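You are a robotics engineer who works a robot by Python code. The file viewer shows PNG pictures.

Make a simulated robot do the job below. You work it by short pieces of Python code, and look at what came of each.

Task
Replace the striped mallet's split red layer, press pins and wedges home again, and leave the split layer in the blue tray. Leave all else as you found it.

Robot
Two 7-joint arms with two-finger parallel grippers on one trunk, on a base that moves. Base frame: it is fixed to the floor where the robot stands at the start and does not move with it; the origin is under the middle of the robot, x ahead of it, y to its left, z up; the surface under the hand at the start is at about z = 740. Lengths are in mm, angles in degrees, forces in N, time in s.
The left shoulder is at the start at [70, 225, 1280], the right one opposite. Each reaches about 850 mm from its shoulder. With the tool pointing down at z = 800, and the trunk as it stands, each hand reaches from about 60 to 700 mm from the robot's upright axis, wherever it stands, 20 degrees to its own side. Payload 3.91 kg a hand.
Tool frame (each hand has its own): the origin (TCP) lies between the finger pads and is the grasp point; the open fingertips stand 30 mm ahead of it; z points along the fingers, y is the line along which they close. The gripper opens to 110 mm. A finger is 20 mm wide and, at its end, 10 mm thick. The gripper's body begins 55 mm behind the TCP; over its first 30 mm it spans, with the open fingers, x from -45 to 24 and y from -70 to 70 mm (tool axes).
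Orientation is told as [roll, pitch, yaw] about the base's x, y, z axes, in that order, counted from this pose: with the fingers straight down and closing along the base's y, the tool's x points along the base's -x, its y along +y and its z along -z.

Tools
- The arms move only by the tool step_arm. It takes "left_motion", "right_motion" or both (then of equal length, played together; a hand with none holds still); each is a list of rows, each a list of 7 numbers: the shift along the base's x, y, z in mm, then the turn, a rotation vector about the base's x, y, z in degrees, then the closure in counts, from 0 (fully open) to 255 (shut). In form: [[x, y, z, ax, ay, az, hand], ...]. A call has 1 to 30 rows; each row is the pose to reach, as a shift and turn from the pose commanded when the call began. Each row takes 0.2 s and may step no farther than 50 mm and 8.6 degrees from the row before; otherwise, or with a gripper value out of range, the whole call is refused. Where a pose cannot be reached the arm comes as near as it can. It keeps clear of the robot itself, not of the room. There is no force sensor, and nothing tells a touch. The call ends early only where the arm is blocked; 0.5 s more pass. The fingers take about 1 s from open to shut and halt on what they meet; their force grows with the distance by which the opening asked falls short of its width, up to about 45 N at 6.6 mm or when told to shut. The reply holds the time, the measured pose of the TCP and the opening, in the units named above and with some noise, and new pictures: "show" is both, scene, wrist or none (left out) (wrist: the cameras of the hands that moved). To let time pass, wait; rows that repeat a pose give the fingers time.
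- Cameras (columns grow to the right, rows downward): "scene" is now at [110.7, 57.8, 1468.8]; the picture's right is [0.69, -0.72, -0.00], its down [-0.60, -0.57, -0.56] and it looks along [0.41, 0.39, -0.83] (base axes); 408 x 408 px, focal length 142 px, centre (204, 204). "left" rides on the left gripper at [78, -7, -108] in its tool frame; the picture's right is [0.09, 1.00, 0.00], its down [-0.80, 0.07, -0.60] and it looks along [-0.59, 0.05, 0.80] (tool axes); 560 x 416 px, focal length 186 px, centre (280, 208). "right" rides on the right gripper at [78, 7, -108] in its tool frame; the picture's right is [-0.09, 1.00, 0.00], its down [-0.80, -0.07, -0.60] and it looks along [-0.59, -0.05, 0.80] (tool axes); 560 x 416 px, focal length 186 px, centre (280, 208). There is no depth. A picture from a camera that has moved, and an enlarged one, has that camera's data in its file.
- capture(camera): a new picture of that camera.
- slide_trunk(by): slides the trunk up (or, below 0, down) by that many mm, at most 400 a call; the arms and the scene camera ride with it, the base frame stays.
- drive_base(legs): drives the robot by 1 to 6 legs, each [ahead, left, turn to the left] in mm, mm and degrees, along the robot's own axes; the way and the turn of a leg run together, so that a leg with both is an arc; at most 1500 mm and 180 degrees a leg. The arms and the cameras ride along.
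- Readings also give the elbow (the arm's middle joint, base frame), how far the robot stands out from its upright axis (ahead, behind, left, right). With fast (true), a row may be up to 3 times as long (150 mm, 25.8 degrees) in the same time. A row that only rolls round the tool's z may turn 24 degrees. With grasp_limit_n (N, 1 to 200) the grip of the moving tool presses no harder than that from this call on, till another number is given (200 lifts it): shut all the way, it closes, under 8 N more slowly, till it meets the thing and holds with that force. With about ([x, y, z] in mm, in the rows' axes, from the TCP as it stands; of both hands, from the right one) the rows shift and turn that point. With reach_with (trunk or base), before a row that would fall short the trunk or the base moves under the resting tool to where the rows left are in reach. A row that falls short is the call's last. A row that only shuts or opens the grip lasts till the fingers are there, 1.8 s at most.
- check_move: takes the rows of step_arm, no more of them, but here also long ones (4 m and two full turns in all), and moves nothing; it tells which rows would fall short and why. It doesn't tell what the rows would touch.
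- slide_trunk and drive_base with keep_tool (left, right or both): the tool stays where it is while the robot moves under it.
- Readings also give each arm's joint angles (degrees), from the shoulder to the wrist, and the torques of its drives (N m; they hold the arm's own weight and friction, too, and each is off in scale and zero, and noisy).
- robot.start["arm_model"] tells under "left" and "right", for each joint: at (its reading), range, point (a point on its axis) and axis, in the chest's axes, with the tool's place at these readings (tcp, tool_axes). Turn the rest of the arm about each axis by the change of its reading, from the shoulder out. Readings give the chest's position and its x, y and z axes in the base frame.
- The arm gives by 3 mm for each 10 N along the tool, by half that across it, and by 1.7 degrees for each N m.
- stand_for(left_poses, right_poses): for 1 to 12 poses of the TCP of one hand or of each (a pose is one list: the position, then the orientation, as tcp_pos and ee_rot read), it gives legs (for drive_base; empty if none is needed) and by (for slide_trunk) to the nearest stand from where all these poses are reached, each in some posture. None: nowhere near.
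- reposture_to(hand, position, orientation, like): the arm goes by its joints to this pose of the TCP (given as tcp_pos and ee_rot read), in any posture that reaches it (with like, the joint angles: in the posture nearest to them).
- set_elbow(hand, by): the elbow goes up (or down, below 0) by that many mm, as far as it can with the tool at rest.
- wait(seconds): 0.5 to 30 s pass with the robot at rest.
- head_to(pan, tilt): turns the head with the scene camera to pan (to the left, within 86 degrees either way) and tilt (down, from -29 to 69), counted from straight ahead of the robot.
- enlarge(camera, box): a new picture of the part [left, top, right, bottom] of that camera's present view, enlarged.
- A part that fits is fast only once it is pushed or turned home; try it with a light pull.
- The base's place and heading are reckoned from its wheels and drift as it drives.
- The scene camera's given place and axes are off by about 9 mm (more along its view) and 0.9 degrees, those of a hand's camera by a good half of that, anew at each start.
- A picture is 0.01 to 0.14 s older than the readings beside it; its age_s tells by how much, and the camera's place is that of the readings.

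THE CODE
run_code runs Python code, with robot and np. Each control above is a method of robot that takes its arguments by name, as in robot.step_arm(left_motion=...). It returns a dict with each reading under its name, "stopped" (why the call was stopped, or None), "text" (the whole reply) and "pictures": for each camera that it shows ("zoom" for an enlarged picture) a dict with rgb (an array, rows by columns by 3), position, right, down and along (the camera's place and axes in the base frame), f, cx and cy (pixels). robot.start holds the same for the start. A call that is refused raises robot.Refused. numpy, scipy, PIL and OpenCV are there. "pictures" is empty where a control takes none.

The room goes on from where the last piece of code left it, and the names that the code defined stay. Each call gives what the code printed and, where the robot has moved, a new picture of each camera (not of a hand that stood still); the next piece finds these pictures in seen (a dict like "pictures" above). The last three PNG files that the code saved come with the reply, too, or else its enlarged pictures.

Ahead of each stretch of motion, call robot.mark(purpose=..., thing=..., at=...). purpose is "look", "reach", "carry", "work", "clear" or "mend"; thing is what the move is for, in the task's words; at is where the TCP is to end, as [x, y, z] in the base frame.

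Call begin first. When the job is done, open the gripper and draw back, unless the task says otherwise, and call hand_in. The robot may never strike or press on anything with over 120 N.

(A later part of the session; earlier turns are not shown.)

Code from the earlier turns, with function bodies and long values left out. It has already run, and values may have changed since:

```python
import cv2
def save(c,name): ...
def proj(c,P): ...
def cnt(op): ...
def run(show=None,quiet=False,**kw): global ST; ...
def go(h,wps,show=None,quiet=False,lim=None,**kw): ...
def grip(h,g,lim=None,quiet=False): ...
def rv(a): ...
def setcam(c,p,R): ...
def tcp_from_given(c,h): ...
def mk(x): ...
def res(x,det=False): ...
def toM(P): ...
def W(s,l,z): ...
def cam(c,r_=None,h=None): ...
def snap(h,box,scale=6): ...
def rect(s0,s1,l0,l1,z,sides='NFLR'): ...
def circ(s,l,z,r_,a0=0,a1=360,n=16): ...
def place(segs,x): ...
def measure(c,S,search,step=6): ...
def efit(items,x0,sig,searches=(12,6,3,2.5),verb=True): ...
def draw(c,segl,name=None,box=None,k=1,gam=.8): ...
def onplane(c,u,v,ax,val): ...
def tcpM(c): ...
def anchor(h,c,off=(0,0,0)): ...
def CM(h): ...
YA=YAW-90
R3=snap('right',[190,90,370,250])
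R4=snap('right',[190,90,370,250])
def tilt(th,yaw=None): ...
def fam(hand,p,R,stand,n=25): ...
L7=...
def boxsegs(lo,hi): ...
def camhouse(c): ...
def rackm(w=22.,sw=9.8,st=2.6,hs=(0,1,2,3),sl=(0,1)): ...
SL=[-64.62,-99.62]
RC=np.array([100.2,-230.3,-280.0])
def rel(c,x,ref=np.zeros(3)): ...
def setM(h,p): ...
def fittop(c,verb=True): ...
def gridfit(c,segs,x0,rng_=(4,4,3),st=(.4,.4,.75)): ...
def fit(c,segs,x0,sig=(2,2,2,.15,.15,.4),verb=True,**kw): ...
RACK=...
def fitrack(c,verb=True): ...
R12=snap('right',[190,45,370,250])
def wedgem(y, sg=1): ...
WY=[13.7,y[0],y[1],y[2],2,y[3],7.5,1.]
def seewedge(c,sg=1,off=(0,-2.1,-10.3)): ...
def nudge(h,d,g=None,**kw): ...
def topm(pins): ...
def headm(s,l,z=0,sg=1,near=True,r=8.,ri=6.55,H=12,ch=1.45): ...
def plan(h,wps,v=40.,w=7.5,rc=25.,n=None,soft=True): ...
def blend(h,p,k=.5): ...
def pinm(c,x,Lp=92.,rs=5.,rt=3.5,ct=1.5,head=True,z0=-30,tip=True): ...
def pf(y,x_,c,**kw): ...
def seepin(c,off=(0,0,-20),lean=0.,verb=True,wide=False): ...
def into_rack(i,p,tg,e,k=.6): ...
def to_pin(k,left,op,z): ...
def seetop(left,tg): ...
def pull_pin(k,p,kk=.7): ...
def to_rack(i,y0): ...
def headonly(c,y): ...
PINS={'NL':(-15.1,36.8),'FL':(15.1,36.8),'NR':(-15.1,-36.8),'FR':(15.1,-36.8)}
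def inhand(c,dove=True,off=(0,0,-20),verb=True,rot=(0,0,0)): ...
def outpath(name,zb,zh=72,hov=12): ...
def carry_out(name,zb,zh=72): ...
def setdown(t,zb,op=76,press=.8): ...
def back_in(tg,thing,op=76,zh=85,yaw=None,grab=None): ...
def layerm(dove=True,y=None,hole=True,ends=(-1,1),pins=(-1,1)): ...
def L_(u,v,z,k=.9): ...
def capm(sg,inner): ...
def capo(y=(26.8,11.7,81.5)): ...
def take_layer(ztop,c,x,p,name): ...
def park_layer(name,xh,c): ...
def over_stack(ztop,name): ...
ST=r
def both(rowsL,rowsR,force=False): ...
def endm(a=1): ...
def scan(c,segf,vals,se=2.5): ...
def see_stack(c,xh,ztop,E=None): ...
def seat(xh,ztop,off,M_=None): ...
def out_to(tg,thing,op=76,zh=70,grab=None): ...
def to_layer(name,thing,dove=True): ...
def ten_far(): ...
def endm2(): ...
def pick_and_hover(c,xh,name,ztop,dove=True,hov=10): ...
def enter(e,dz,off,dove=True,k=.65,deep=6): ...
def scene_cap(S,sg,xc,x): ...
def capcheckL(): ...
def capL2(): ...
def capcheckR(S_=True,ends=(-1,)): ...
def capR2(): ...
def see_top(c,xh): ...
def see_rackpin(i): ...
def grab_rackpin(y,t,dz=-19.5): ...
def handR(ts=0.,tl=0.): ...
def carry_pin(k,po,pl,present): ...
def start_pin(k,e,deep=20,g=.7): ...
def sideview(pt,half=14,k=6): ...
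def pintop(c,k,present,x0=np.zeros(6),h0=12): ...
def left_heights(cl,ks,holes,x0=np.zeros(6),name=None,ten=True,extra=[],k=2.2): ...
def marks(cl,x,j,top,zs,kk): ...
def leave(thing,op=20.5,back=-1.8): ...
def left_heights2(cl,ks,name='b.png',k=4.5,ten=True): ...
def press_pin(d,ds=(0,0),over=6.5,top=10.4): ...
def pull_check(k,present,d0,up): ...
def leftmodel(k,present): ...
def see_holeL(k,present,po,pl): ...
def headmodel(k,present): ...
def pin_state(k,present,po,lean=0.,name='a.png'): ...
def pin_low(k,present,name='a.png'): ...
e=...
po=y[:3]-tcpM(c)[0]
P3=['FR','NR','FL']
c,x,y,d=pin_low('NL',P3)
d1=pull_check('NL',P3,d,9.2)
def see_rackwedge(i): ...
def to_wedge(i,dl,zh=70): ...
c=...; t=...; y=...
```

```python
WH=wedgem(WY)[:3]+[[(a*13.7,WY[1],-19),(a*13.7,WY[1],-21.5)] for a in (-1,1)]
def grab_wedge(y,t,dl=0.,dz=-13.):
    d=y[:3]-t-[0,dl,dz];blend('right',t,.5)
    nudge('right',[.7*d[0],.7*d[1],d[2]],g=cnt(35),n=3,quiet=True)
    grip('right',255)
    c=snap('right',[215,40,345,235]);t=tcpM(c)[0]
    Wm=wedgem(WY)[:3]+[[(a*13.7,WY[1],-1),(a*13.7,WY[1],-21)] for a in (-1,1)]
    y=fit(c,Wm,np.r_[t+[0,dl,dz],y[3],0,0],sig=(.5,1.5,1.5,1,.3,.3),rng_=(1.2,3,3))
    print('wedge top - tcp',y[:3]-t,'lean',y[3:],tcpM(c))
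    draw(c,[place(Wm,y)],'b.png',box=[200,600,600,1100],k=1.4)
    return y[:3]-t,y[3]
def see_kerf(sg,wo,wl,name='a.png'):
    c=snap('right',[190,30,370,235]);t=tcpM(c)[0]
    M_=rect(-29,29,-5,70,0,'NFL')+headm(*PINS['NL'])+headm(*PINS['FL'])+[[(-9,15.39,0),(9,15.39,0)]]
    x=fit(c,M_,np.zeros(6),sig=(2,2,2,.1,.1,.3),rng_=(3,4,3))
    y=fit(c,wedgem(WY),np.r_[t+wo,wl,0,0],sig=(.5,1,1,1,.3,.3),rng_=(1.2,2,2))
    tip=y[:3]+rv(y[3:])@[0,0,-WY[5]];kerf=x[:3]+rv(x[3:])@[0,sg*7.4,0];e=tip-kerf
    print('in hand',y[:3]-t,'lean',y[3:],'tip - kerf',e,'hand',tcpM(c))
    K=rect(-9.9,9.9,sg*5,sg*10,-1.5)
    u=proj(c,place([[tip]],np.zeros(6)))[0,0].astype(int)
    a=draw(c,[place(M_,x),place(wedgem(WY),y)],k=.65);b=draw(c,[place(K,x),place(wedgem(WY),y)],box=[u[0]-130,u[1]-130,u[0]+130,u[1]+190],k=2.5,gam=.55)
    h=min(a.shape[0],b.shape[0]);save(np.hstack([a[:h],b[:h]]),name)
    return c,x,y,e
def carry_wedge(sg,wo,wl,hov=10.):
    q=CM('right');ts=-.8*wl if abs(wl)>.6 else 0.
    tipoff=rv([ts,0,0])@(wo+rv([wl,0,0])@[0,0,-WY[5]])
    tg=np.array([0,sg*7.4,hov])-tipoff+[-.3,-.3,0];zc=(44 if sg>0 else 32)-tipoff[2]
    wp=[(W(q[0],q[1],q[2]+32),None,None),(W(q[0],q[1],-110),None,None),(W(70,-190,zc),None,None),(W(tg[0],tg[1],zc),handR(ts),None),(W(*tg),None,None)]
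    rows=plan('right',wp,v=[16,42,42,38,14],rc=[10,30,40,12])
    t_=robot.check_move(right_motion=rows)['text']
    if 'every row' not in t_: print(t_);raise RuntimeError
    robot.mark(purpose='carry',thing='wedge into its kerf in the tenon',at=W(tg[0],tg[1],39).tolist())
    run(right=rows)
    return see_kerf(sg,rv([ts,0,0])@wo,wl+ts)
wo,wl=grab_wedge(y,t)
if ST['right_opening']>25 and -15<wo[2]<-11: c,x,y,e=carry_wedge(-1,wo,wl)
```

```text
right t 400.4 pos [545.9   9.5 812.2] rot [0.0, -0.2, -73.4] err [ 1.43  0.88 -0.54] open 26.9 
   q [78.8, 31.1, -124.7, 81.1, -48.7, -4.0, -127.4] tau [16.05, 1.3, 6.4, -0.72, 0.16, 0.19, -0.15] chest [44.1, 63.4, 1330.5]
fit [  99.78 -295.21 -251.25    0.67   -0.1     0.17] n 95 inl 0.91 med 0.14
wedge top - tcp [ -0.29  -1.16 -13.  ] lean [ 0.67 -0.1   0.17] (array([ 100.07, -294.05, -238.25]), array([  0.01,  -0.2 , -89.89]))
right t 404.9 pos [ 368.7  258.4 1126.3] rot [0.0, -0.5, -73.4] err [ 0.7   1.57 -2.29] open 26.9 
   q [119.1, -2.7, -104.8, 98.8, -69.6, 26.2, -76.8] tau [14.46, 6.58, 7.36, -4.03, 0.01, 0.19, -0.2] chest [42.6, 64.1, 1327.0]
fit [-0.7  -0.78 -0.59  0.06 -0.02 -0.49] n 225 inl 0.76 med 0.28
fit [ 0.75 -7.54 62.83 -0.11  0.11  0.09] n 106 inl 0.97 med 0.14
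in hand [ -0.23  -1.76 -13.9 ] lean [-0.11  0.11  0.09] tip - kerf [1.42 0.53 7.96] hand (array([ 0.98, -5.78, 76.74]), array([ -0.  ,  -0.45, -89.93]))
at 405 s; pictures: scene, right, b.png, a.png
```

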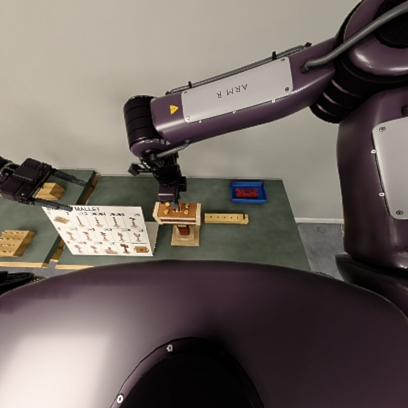

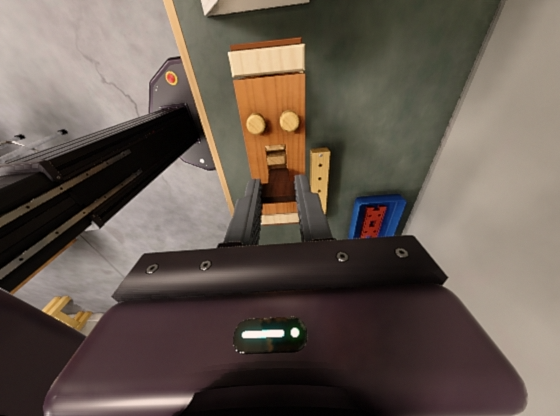

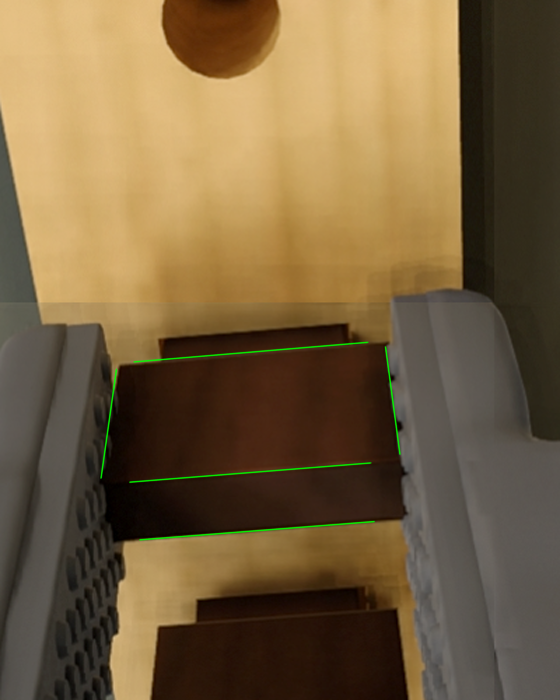

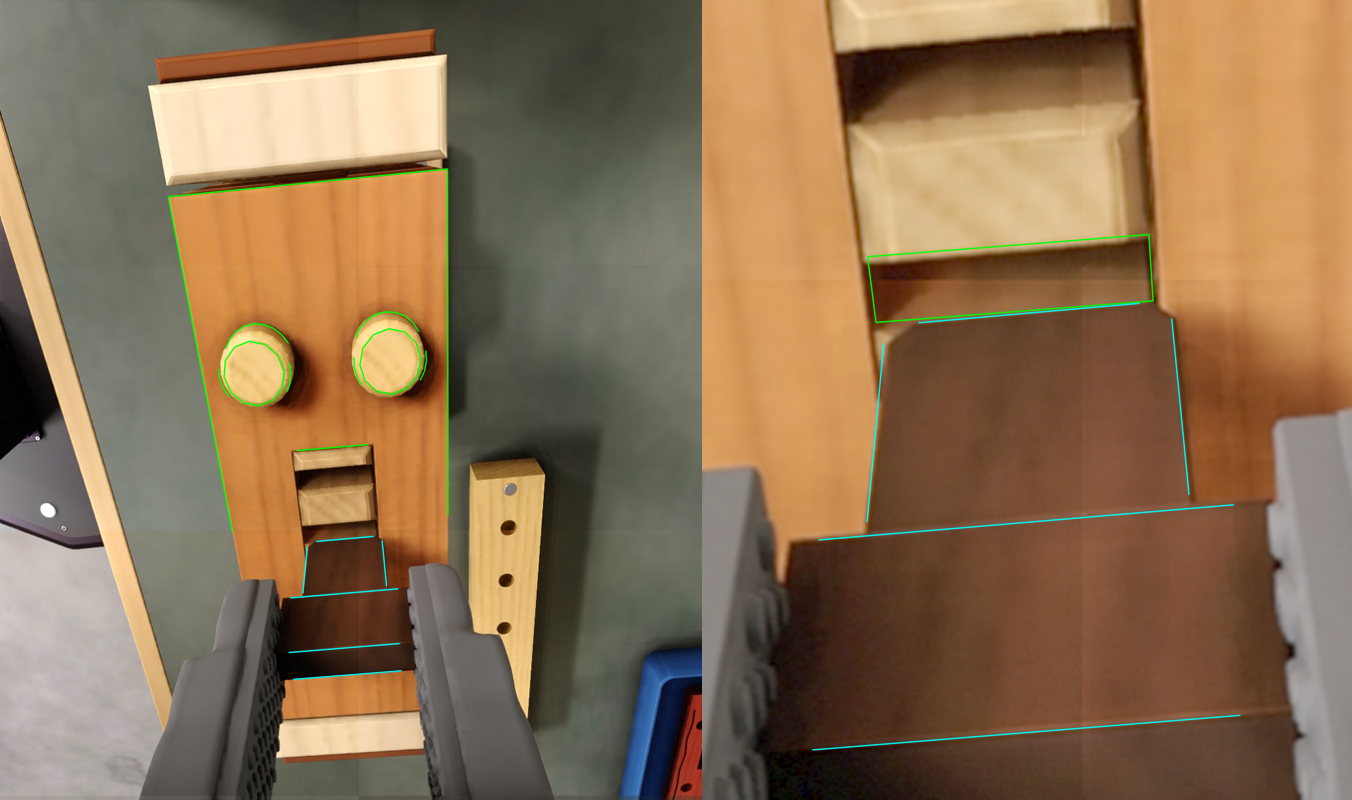

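```python
def start_wedge(e,deep=12,g=.7):
    q=CM('right');a=q[:2]-g*e[:2]
    robot.mark(purpose='work',thing='press the wedge home',at=W(a[0],a[1],39).tolist())
    go('right',[(W(a[0],a[1],q[2]-e[2]+3),None,None),(W(a[0],a[1],q[2]-e[2]-deep),None,None)],v=[4,4],rc=1,soft=False)
def wedge_state(sg,wo,name='a.png',c=None,side=True,x0=np.zeros(6)):
    if c is None: c=snap('right',[190,30,370,235])
    t=tcpM(c)[0]
    M_=rect(-29,29,0,70,0,'NFL')+headm(*PINS['NL'])+headm(*PINS['FL'])
    x=fit(c,M_,x0,sig=(2,2,2,.1,.1,.3),rng_=(3,4,4),verb=False)
    Wm=wedgem(WY)[:3]+[[(a*13.7,WY[1],-12),(a*13.7,WY[1],-21)] for a in (-1,1)]
    y=fit(c,Wm,np.r_[t+wo,0,0,0],sig=(.5,.7,1,.3,.3,.3),rng_=(1.2,1.5,2.5),verb=False)
    kerf=x[:3]+rv(x[3:])@[0,sg*7.4,0];d=y[:3]-kerf
    print('head',x,'| in hand',y[:3]-t,y[3:],'| top - kerf',d,'| tcp over layer',t[2]-kerf[2],'| tcp - cmd',t-CM('right'),'tau',ST['right_joint torques'])
    u=proj(c,place([[y[:3]]],np.zeros(6)))[0,0].astype(int)
    ims=[draw(c,[place(M_,x),place(Wm,y)],k=600/c['rgb'].shape[0])[:600],draw(c,[place(Wm,y)],box=[u[0]-140,u[1]-240,u[0]+140,u[1]+60],k=2,gam=.6)]
    if side:
        r0=snap('left',[235,130,335,210]);u=proj(r0,place([[(0,sg*7.4,12)]],np.zeros(6)))[0,0].astype(int)
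        im=r0['rgb'][max(0,u[1]-75):u[1]+75,max(0,u[0]-75):u[0]+75][::-1,::-1];ims.append(cv2.resize((255*(im/255.)**.6).astype(np.uint8),(600,600),interpolation=cv2.INTER_CUBIC))
    h=min(i.shape[0] for i in ims);save(np.hstack([i[:h] for i in ims]),name)
    return c,x,y,d
wo=y[:3]-tcpM(c)[0]
start_wedge(e)
c,x,y,d=wedge_state(-1,wo)
```

```text
right t 406.5 pos [ 367.3  256.9 1107.5] rot [0.0, -0.6, -73.4] err [ 0.14  0.7  -1.13] open 26.9 
   q [117.1, -3.2, -106.2, 99.2, -68.4, 23.8, -76.1] tau [14.09, 5.52, 7.25, -3.97, 0.16, 0.03, -0.13] chest [42.6, 64.2, 1327.0]
head [-1.46 -0.45 -1.42 -0.07 -0.05 -0.45] | in hand [ -0.23  -1.65 -13.69] [-0.37  0.03  0.15] | top - kerf [-0.01 -0.01 45.08] | tcp over layer 58.77416542910248 | tcp - cmd [-0.31  0.71 -1.13] tau [14.09, 5.52, 7.25, -3.97, 0.16, 0.03, -0.13]
at 407 s; pictures: scene, right, a.png
```

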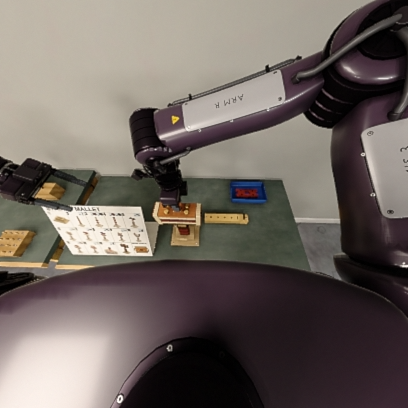

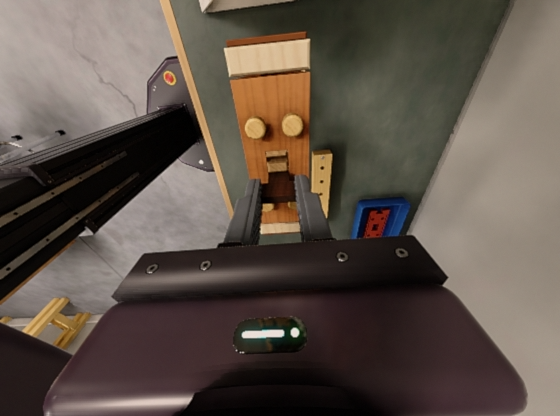

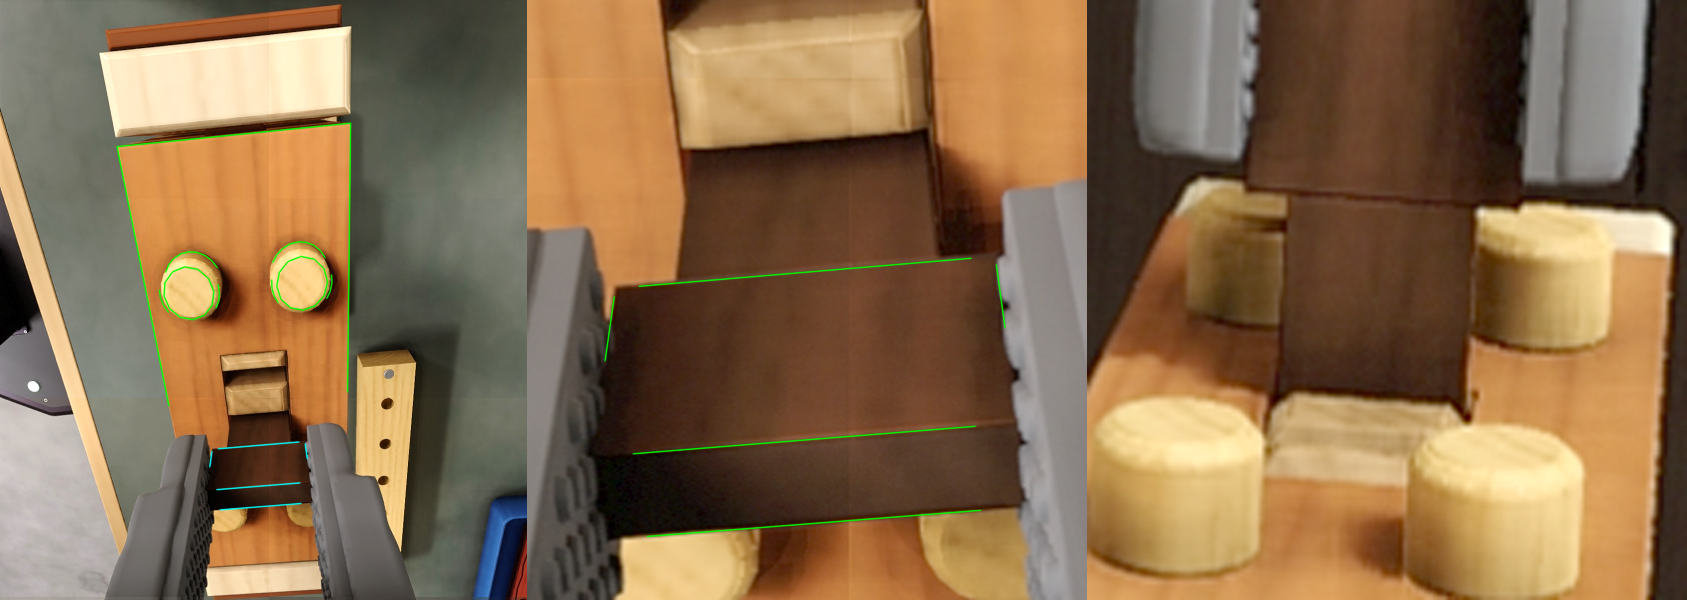

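```python
_=wedge_state(-1,np.array([0,-2.1,-10.3]),c=R12,side=False,name='a.png')
_=wedge_state(1,np.array([0,-2.1,-10.3]),c=R4,side=False,name='b.png')
_=wedge_state(1,np.array([0,-2.1,-10.3]),c=R3,side=False,name='c.png')
```

```text
head [-1.61 -0.01  0.35  0.22 -0.06  0.21] | in hand [ 0.75 -1.71 -9.25] [ 0.28 -0.08 -0.12] | top - kerf [ 2.59 -0.85 23.95] | tcp over layer 33.20293279077923 | tcp - cmd [  1.26   0.37 -24.97] tau [14.09, 5.52, 7.25, -3.97, 0.16, 0.03, -0.13]
head [-0.99  0.09  0.43  0.09 -0.03 -0.11] | in hand [-0.05 -0.65 -8.08] [0.22 0.02 0.08] | top - kerf [ 0.17  1.46 27.9 ] | tcp over layer 35.98086302909736 | tcp - cmd [  0.25  16.51 -22.07] tau [14.09, 5.52, 7.25, -3.97, 0.16, 0.03, -0.13]
head [-1.16  0.12  1.01  0.04 -0.04 -0.05] | in hand [-0.09 -0.48 -7.7 ] [ 0.48 -0.07 -0.01] | top - kerf [ 0.22  1.32 27.37] | tcp over layer 35.06517262073709 | tcp - cmd [  0.15  16.24 -22.41] tau [14.09, 5.52, 7.25, -3.97, 0.16, 0.03, -0.13]
at 407 s; pictures: a.png, b.png, c.png
```

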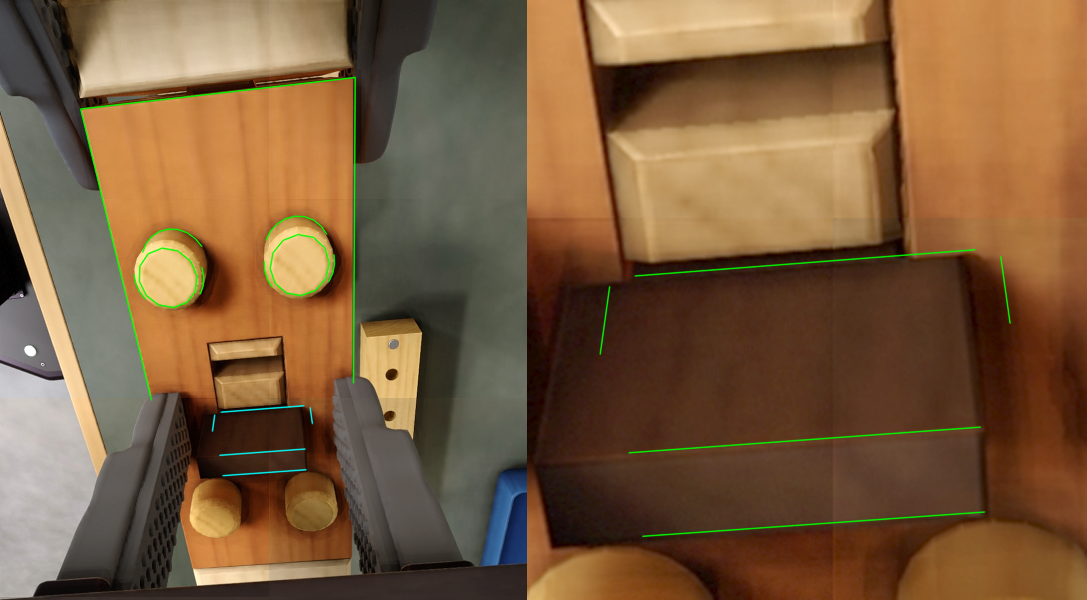

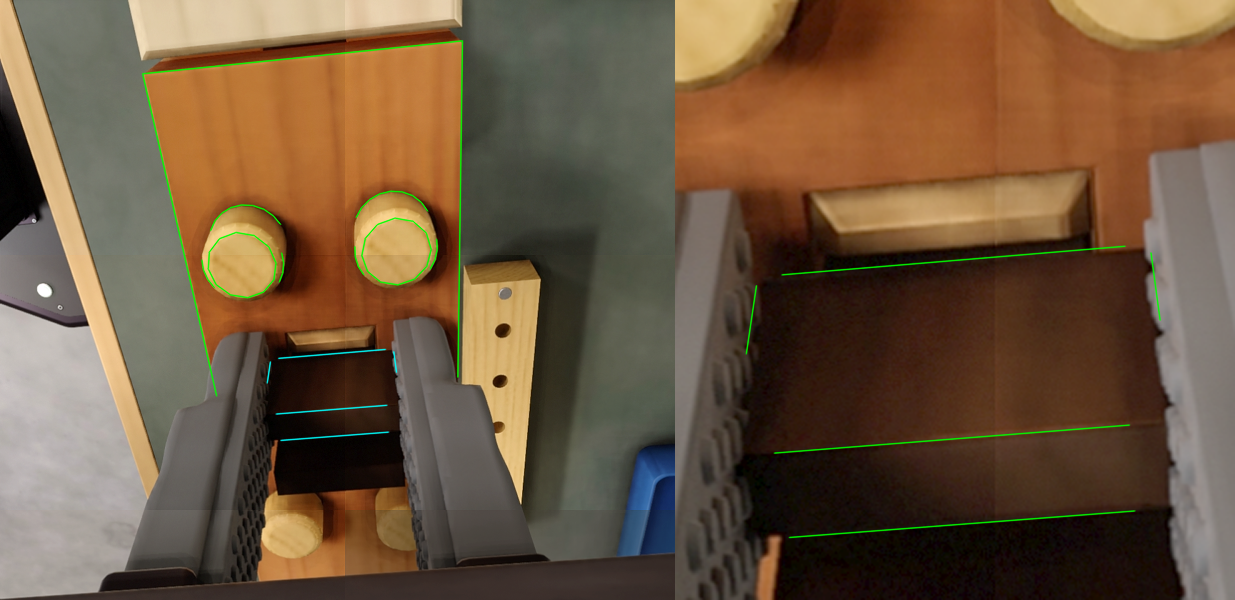

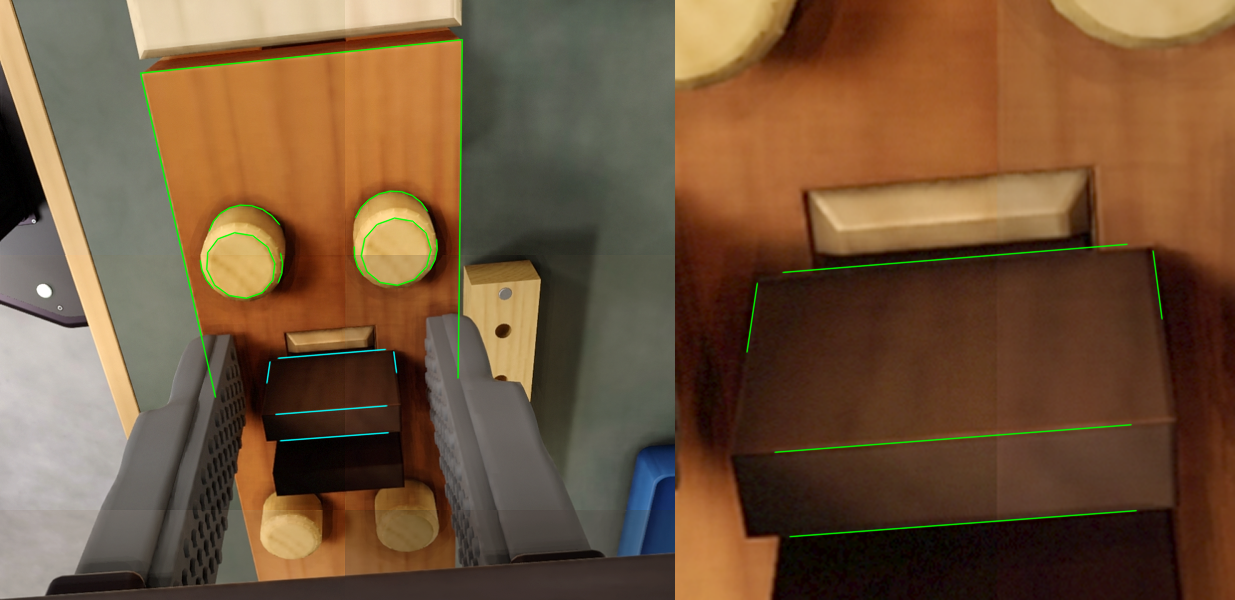

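```python
q=CM('right')
go('right',[(W(q[0]+.2,q[1],q[2]-12),None,None),(W(q[0]+.2,q[1],q[2]-26.5),None,None)],v=[5,3.5],rc=1,soft=False,quiet=True)
c,x,y,d=wedge_state(-1,wo);print('top eq',d[2]-d[1]/.67)
```

```text
head [ 0.38  0.7  -0.53 -0.13 -0.15 -0.47] | in hand [ -0.08  -0.46 -11.97] [0.48 0.   0.12] | top - kerf [-0.03  0.4  26.81] | tcp over layer 38.77716824084136 | tcp - cmd [1.17 1.08 6.27] tau [9.37, 2.39, 3.63, -2.42, 0.6, -0.07, -0.19]
top eq 26.212833409453605
at 408 s; pictures: scene, right, a.png
```

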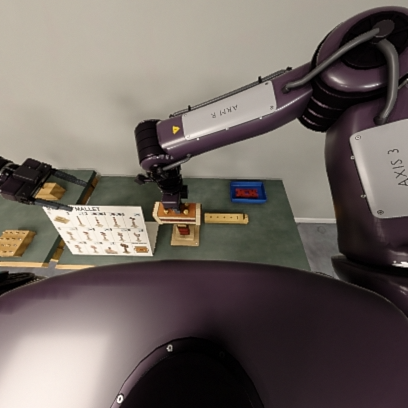

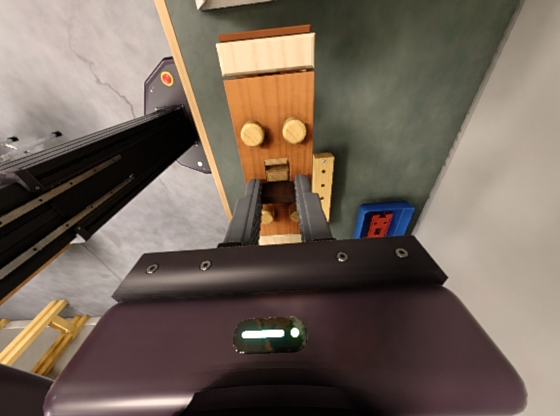

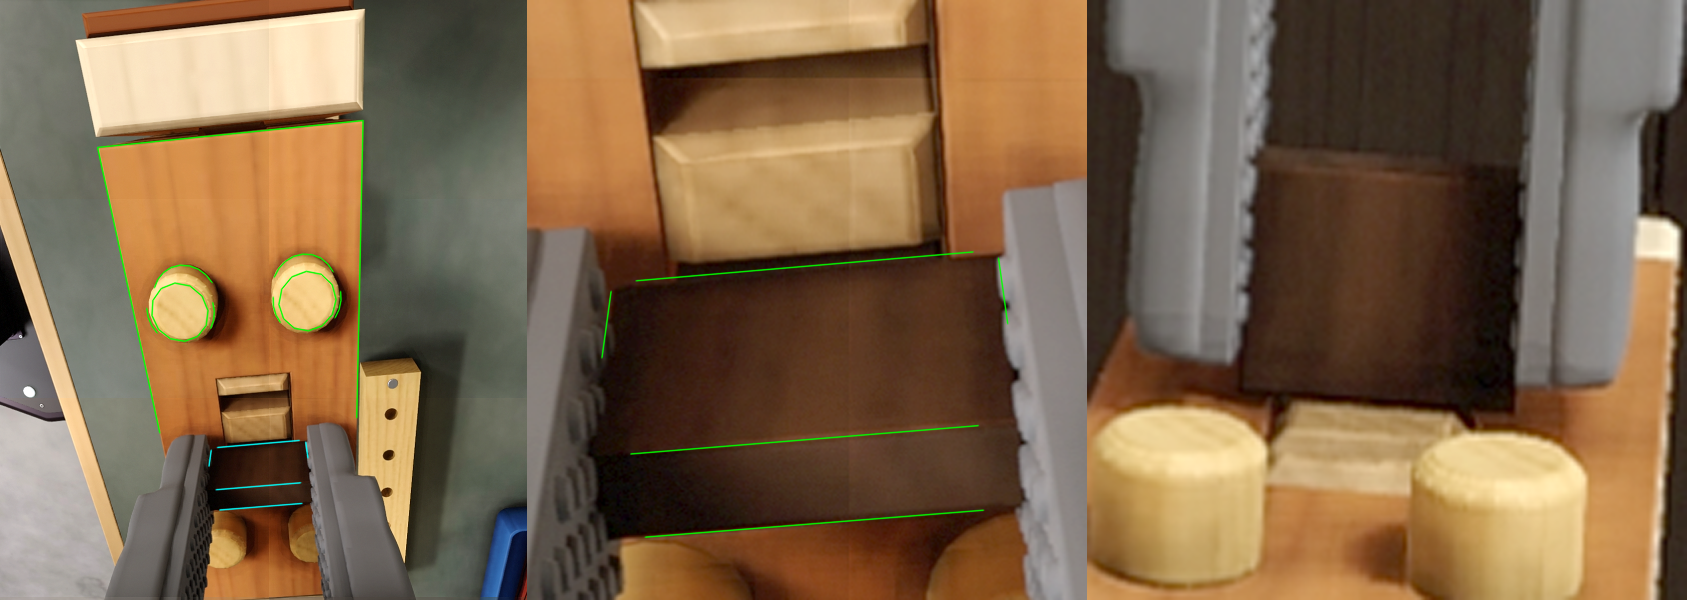

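```python
nudge('right',[0,0,-3.5],n=2,quiet=True)
c,x,y,d=wedge_state(-1,wo);print('top eq',d[2]-d[1]/.67)
```

```text
head [-0.17  0.44 -0.75 -0.16 -0.09 -0.47] | in hand [  0.13  -0.2  -11.54] [ 0.42 -0.08  0.05] | top - kerf [ 0.15  0.72 27.31] | tcp over layer 38.849805024059904 | tcp - cmd [0.58 0.87 9.62] tau [6.84, 1.36, 2.12, -1.73, 0.9, -0.2, -0.2]
top eq 26.23920018271542
at 409 s; pictures: scene, a.png
```

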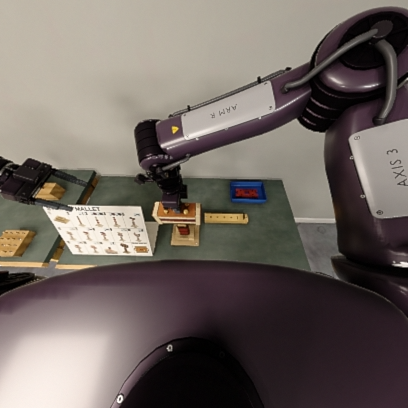

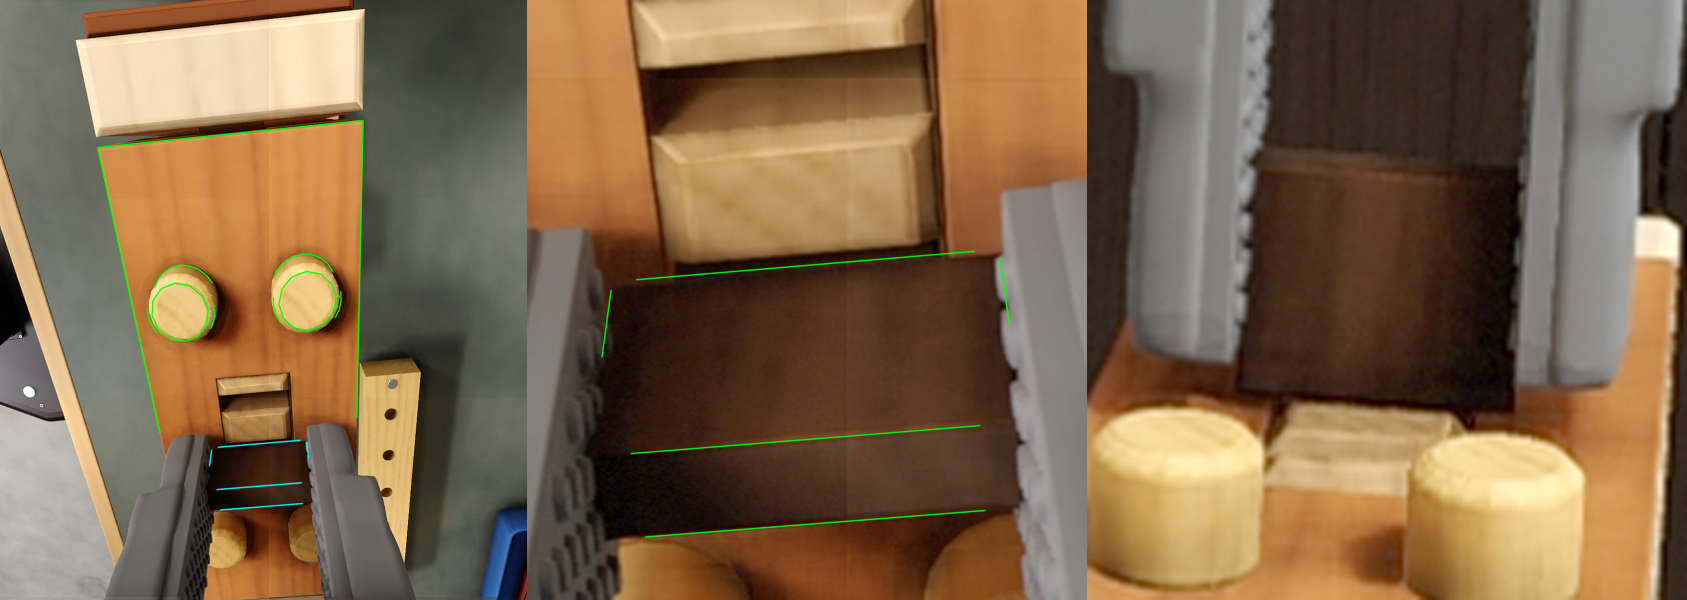

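```python
def side_wedge(cl,sg,x0,k,near_top=(12.2,12.2),half=None):
    # pose from the layer's side edges and the near pins' feet, then the wedge's shoulder and top
    cp=toM(cl['position'])
    M_=rect(-29,29,10,69,0,'NF')
    for j in ('NL','FL'):
        a=np.degrees(np.arctan2(cp[1]-PINS[j][1],cp[0]-PINS[j][0]));M_+=circ(*PINS[j],0,7.8,a-50,a+50,5)
    M_+=[[(-26,71.5,-1.4),(26,71.5,-1.4)]]
    x=fit(cl,M_,x0,sig=(2,1,2,.1,.1,.3),rng_=(2,2,3))
    out=[];SS=[]
    for z0,rg in ((3.5,2.5),(25.5,2.5)):
        f=lambda z:place([[(-12,sg*7.4+3.26,z[0]),(12,sg*7.4+3.26,z[0])]],x)
        G=[(z,) for z in np.arange(z0-rg,z0+rg,.1)];sc=scan(cl,f,G,se=1.5);out.append(G[np.argmax(sc)][0]);SS.append(f(G[np.argmax(sc)]))
    print('shoulder, top',out)
    u=proj(cl,place([[(0,10,10)]],x))[0,0].astype(int);h=int(330/k)
    ticks=place([[(-3,sg*7.4+3.26,z),(3,sg*7.4+3.26,z)] for z in (2,4,24,26)],x)
    return draw(cl,[place(M_,x),ticks],box=[u[0]-h,u[1]-h,u[0]+h,u[1]+h],k=k,gam=.5)[::-1,::-1]
cl=snap('left',[235,130,335,210])
a=side_wedge(cl,-1,np.array([-.5,1.5,0,0,0,-.3]),4.);b=side_wedge(L7,1,np.array([-0.74,2.25,0.9,0,0.15,0]),1.9)
h=min(a.shape[0],b.shape[0]);save(np.hstack([a[:h],b[:h]]),'a.png')
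```

```text
fit [-0.19  1.67  1.05  0.04  0.02 -0.21] n 47 inl 0.98 med 0.24
shoulder, top [np.float64(1.0), np.float64(26.900000000000055)]
fit [-0.74 -3.75  0.59  0.08  0.18 -0.03] n 71 inl 0.86 med 0.09
shoulder, top [np.float64(1.0), np.float64(26.300000000000047)]
at 409 s; pictures: a.png
```

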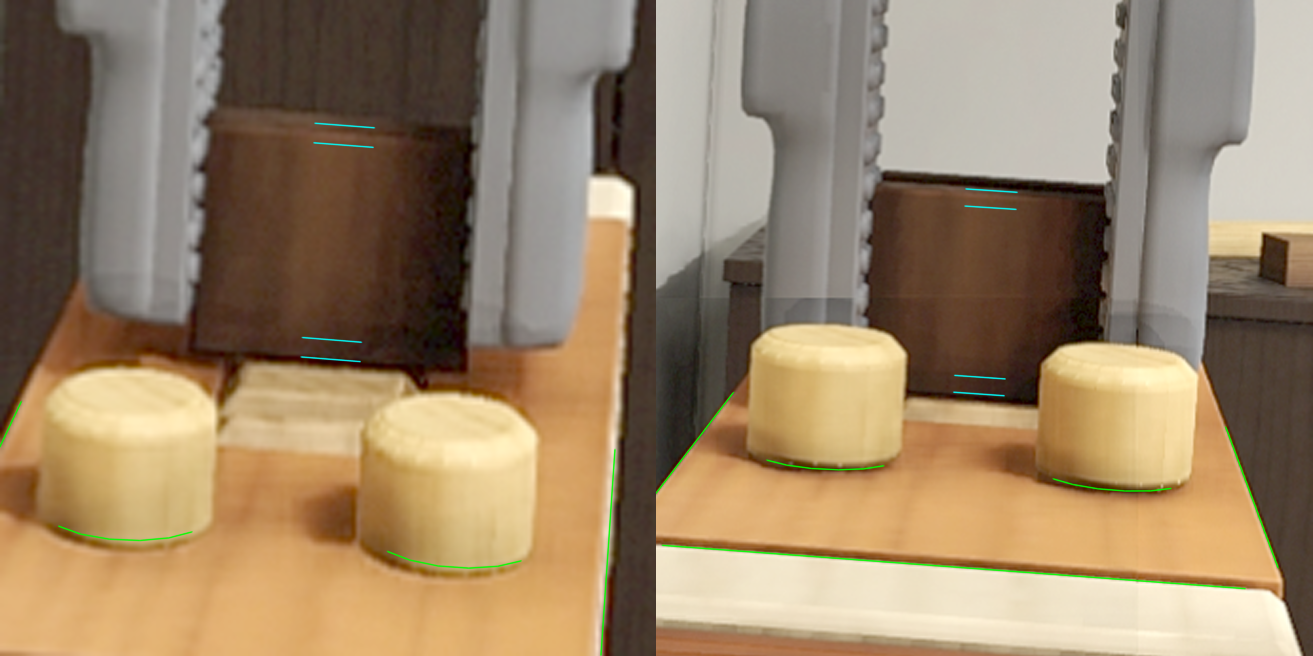

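```python
def wedge_pull(sg,wo,d0,up):
    q=CM('right');robot.mark(purpose='work',thing='light pull on the wedge',at=W(q[0],q[1],q[2]+up).tolist())
    nudge('right',[0,0,up],v=4,soft=False,quiet=True)
    c,x,y,d=wedge_state(sg,wo,name='b.png');r_=(d[2]-d[1]/.67)-(d0[2]-d0[1]/.67);print('wedge rose',r_);return r_
r_=wedge_pull(-1,wo,d,11.2)
if abs(r_)<.8:
    leave('wedge',op=36,back=-1.5);c,x,y,t=to_wedge(1,2.5,zh=80)
```

```text
head [-0.05  0.3  -0.66 -0.18 -0.12 -0.42] | in hand [  0.06  -0.26 -11.59] [ 0.3  -0.04  0.12] | top - kerf [ 0.17  0.71 27.25] | tcp over layer 38.83436948046713 | tcp - cmd [ 0.81  0.79 -1.49] tau [14.17, 5.43, 7.9, -3.77, 0.11, 0.08, -0.12]
wedge rose -0.05462936704456922
right t 415.8 pos [556.2 -24.6 823.5] rot [0.1, -0.2, -73.3] err [ 1.06 -2.19 -0.64] open 43.5 
   q [79.4, 37.8, -122.0, 83.6, -50.7, -4.7, -132.6] tau [16.61, 2.03, 6.77, -0.38, 0.08, 0.03, -0.13] chest [44.2, 60.9, 1327.8]
fit [  98.22 -230.56 -280.16   -0.11   -0.01   -0.  ] n 171 inl 0.99 med 0.10
fit [  97.91 -328.23 -249.86   -1.69   -0.06    0.08] n 97 inl 0.93 med 0.28
wedge top - tcp [ -1.99   1.83 -23.21] lean [-1.69 -0.06  0.08] over slot [-0.31  1.95 30.3 ]
at 416 s; pictures: scene, right, b.png, a.png
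```

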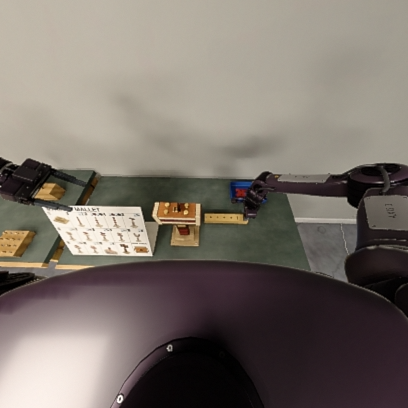

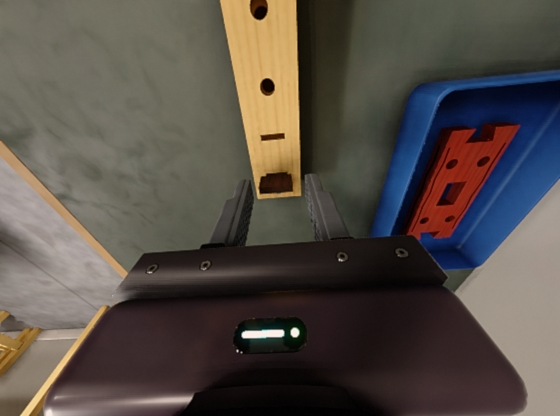

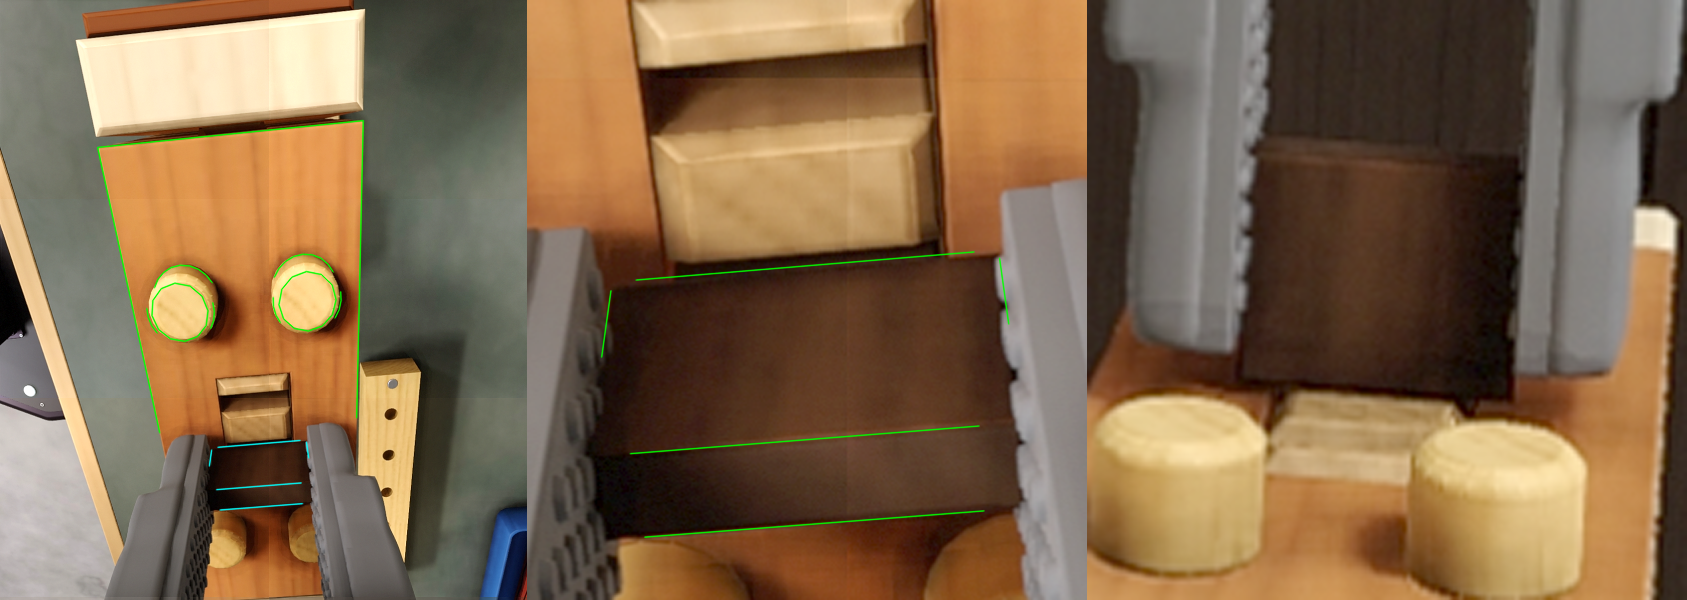

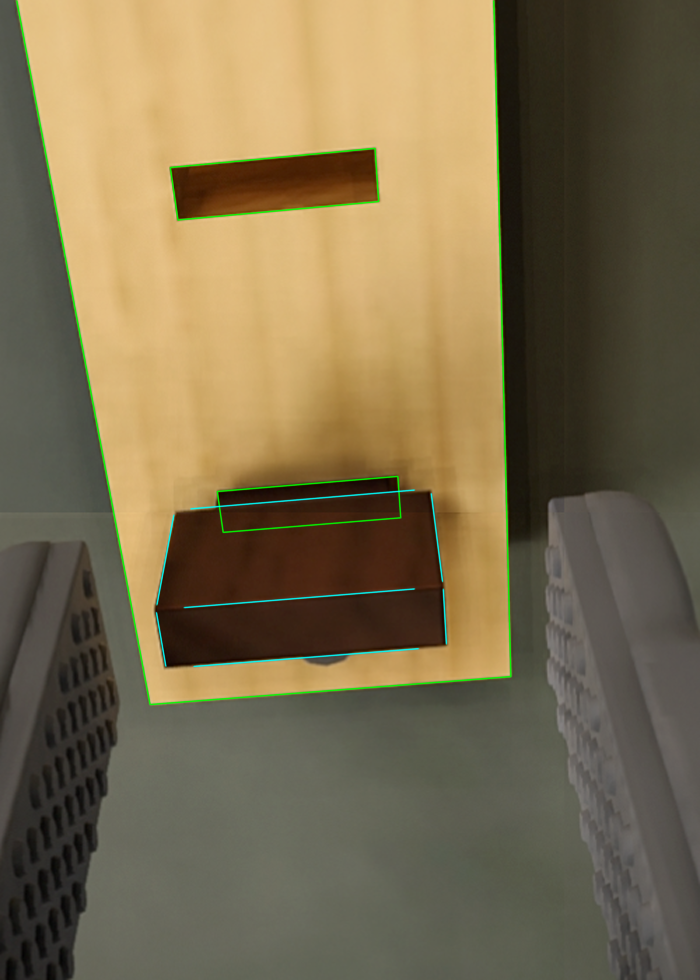

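```python
wo,wl=grab_wedge(y,t,dl=-2.5)
if ST['right_opening']>25 and -15<wo[2]<-11 and -5<wo[1]<-.8: c,x,y,e=carry_wedge(1,wo,wl)
```

```text
right t 417.6 pos [552.3 -20.6 815.6] rot [0.0, -0.1, -73.3] err [-0.88  0.61  2.  ] open 26.8 
   q [78.1, 36.6, -122.1, 82.2, -49.9, -4.7, -132.5] tau [15.83, 2.58, 6.38, -0.83, 0.15, 0.1, -0.19] chest [44.0, 60.9, 1327.9]
fit [  98.41 -328.82 -251.13   -1.03   -0.45   -0.09] n 94 inl 0.88 med 0.15
wedge top - tcp [ -0.37  -4.2  -16.04] lean [-1.03 -0.45 -0.09] (array([  98.77, -324.62, -235.09]), array([ -0.  ,  -0.09, -89.81]))
at 418 s; pictures: scene, right, b.png
```

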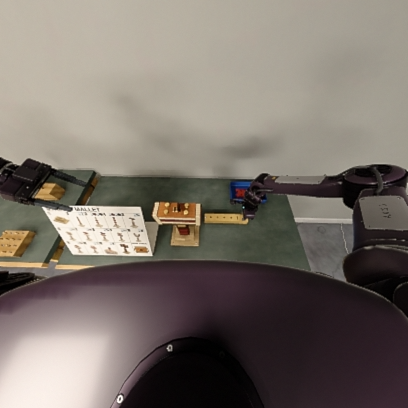

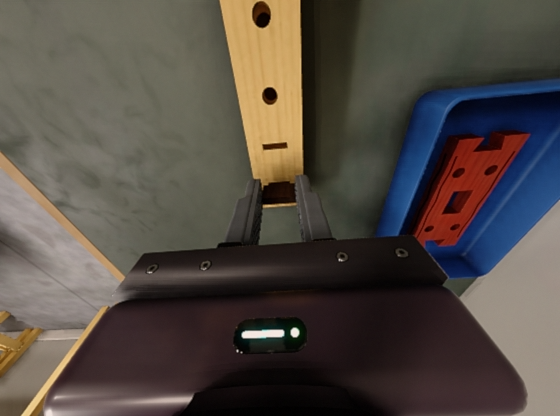

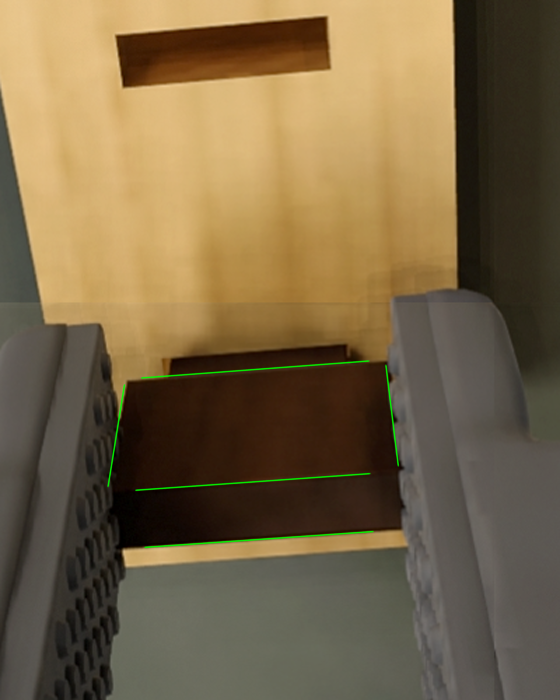

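```python
c,x,y,e=carry_wedge(1,wo+[0,.2,.3],wl)
```

```text
right t 422.3 pos [ 363.4  276.  1132.5] rot [-0.2, 1.0, -73.4] err [0.33 2.24 1.1 ] open 26.8 
   q [121.6, -5.3, -106.4, 96.7, -65.5, 28.7, -75.0] tau [13.79, 6.26, 6.98, -4.9, 0.2, 0.07, -0.16] chest [42.1, 63.0, 1327.2]
fit [-0.46 -0.69 -0.19 -0.07 -0.02 -0.39] n 236 inl 0.70 med 0.27
fit [ 0.7   8.38 65.1  -0.4   0.   -0.17] n 104 inl 0.96 med 0.32
in hand [ -0.31  -4.64 -17.29] lean [-0.4   0.   -0.17] tip - kerf [1.11 1.29 9.84] hand (array([ 1.01, 13.02, 82.4 ]), array([ -0.23,   0.93, -89.92]))
at 422 s; pictures: scene, right, a.png
```

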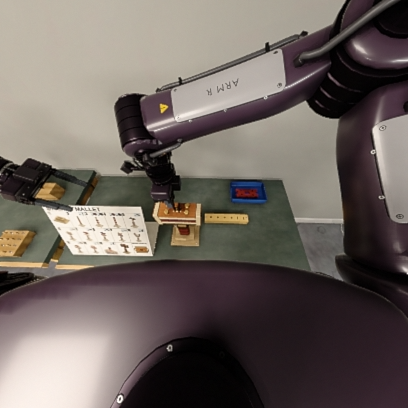

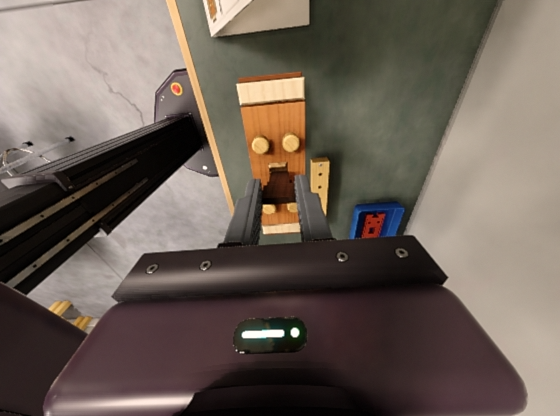

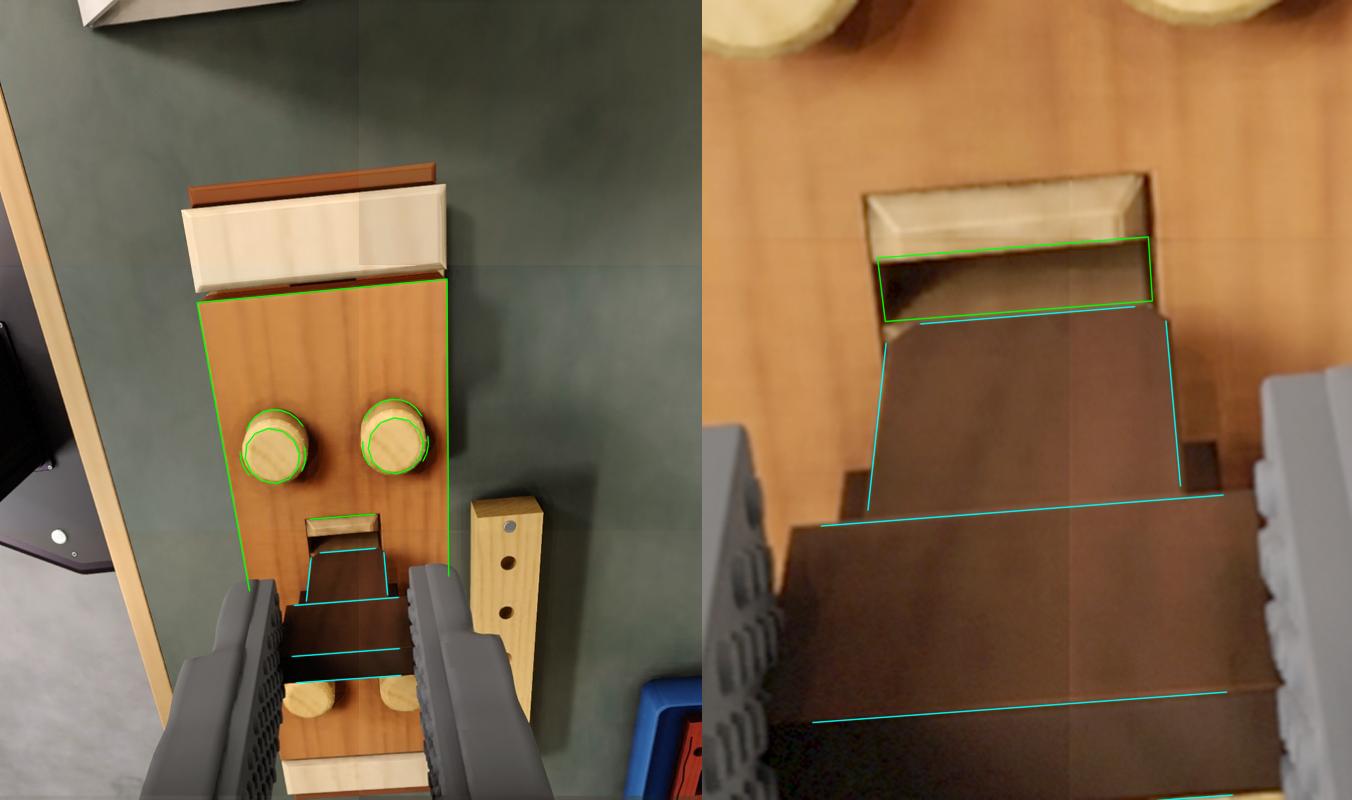

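```python
wo=y[:3]-tcpM(c)[0]
start_wedge(e)
c,x,y,d=wedge_state(1,wo+[0,.3,.5]);print('top eq',d[2]-d[1]/.67)
```

```text
right t 424.3 pos [ 362.8  273.1 1108.2] rot [-0.2, 1.0, -73.4] err [ 0.21  0.43 -1.35] open 26.8 
   q [119.1, -5.7, -108.1, 97.3, -64.0, 25.8, -74.4] tau [14.6, 6.84, 7.2, -4.31, 0.07, 0.12, -0.21] chest [42.0, 63.2, 1327.2]
head [-0.66 -1.04 -0.59  0.04  0.03 -0.39] | in hand [ -0.    -3.03 -14.8 ] [-0.17 -0.11 -0.12] | top - kerf [ 0.51  1.4  44.22] | tcp over layer 59.01748660289273 | tcp - cmd [ 0.61  0.6  -0.99] tau [14.6, 6.84, 7.2, -4.31, 0.07, 0.12, -0.21]
top eq 42.133683526100135
at 424 s; pictures: scene, right, a.png
```

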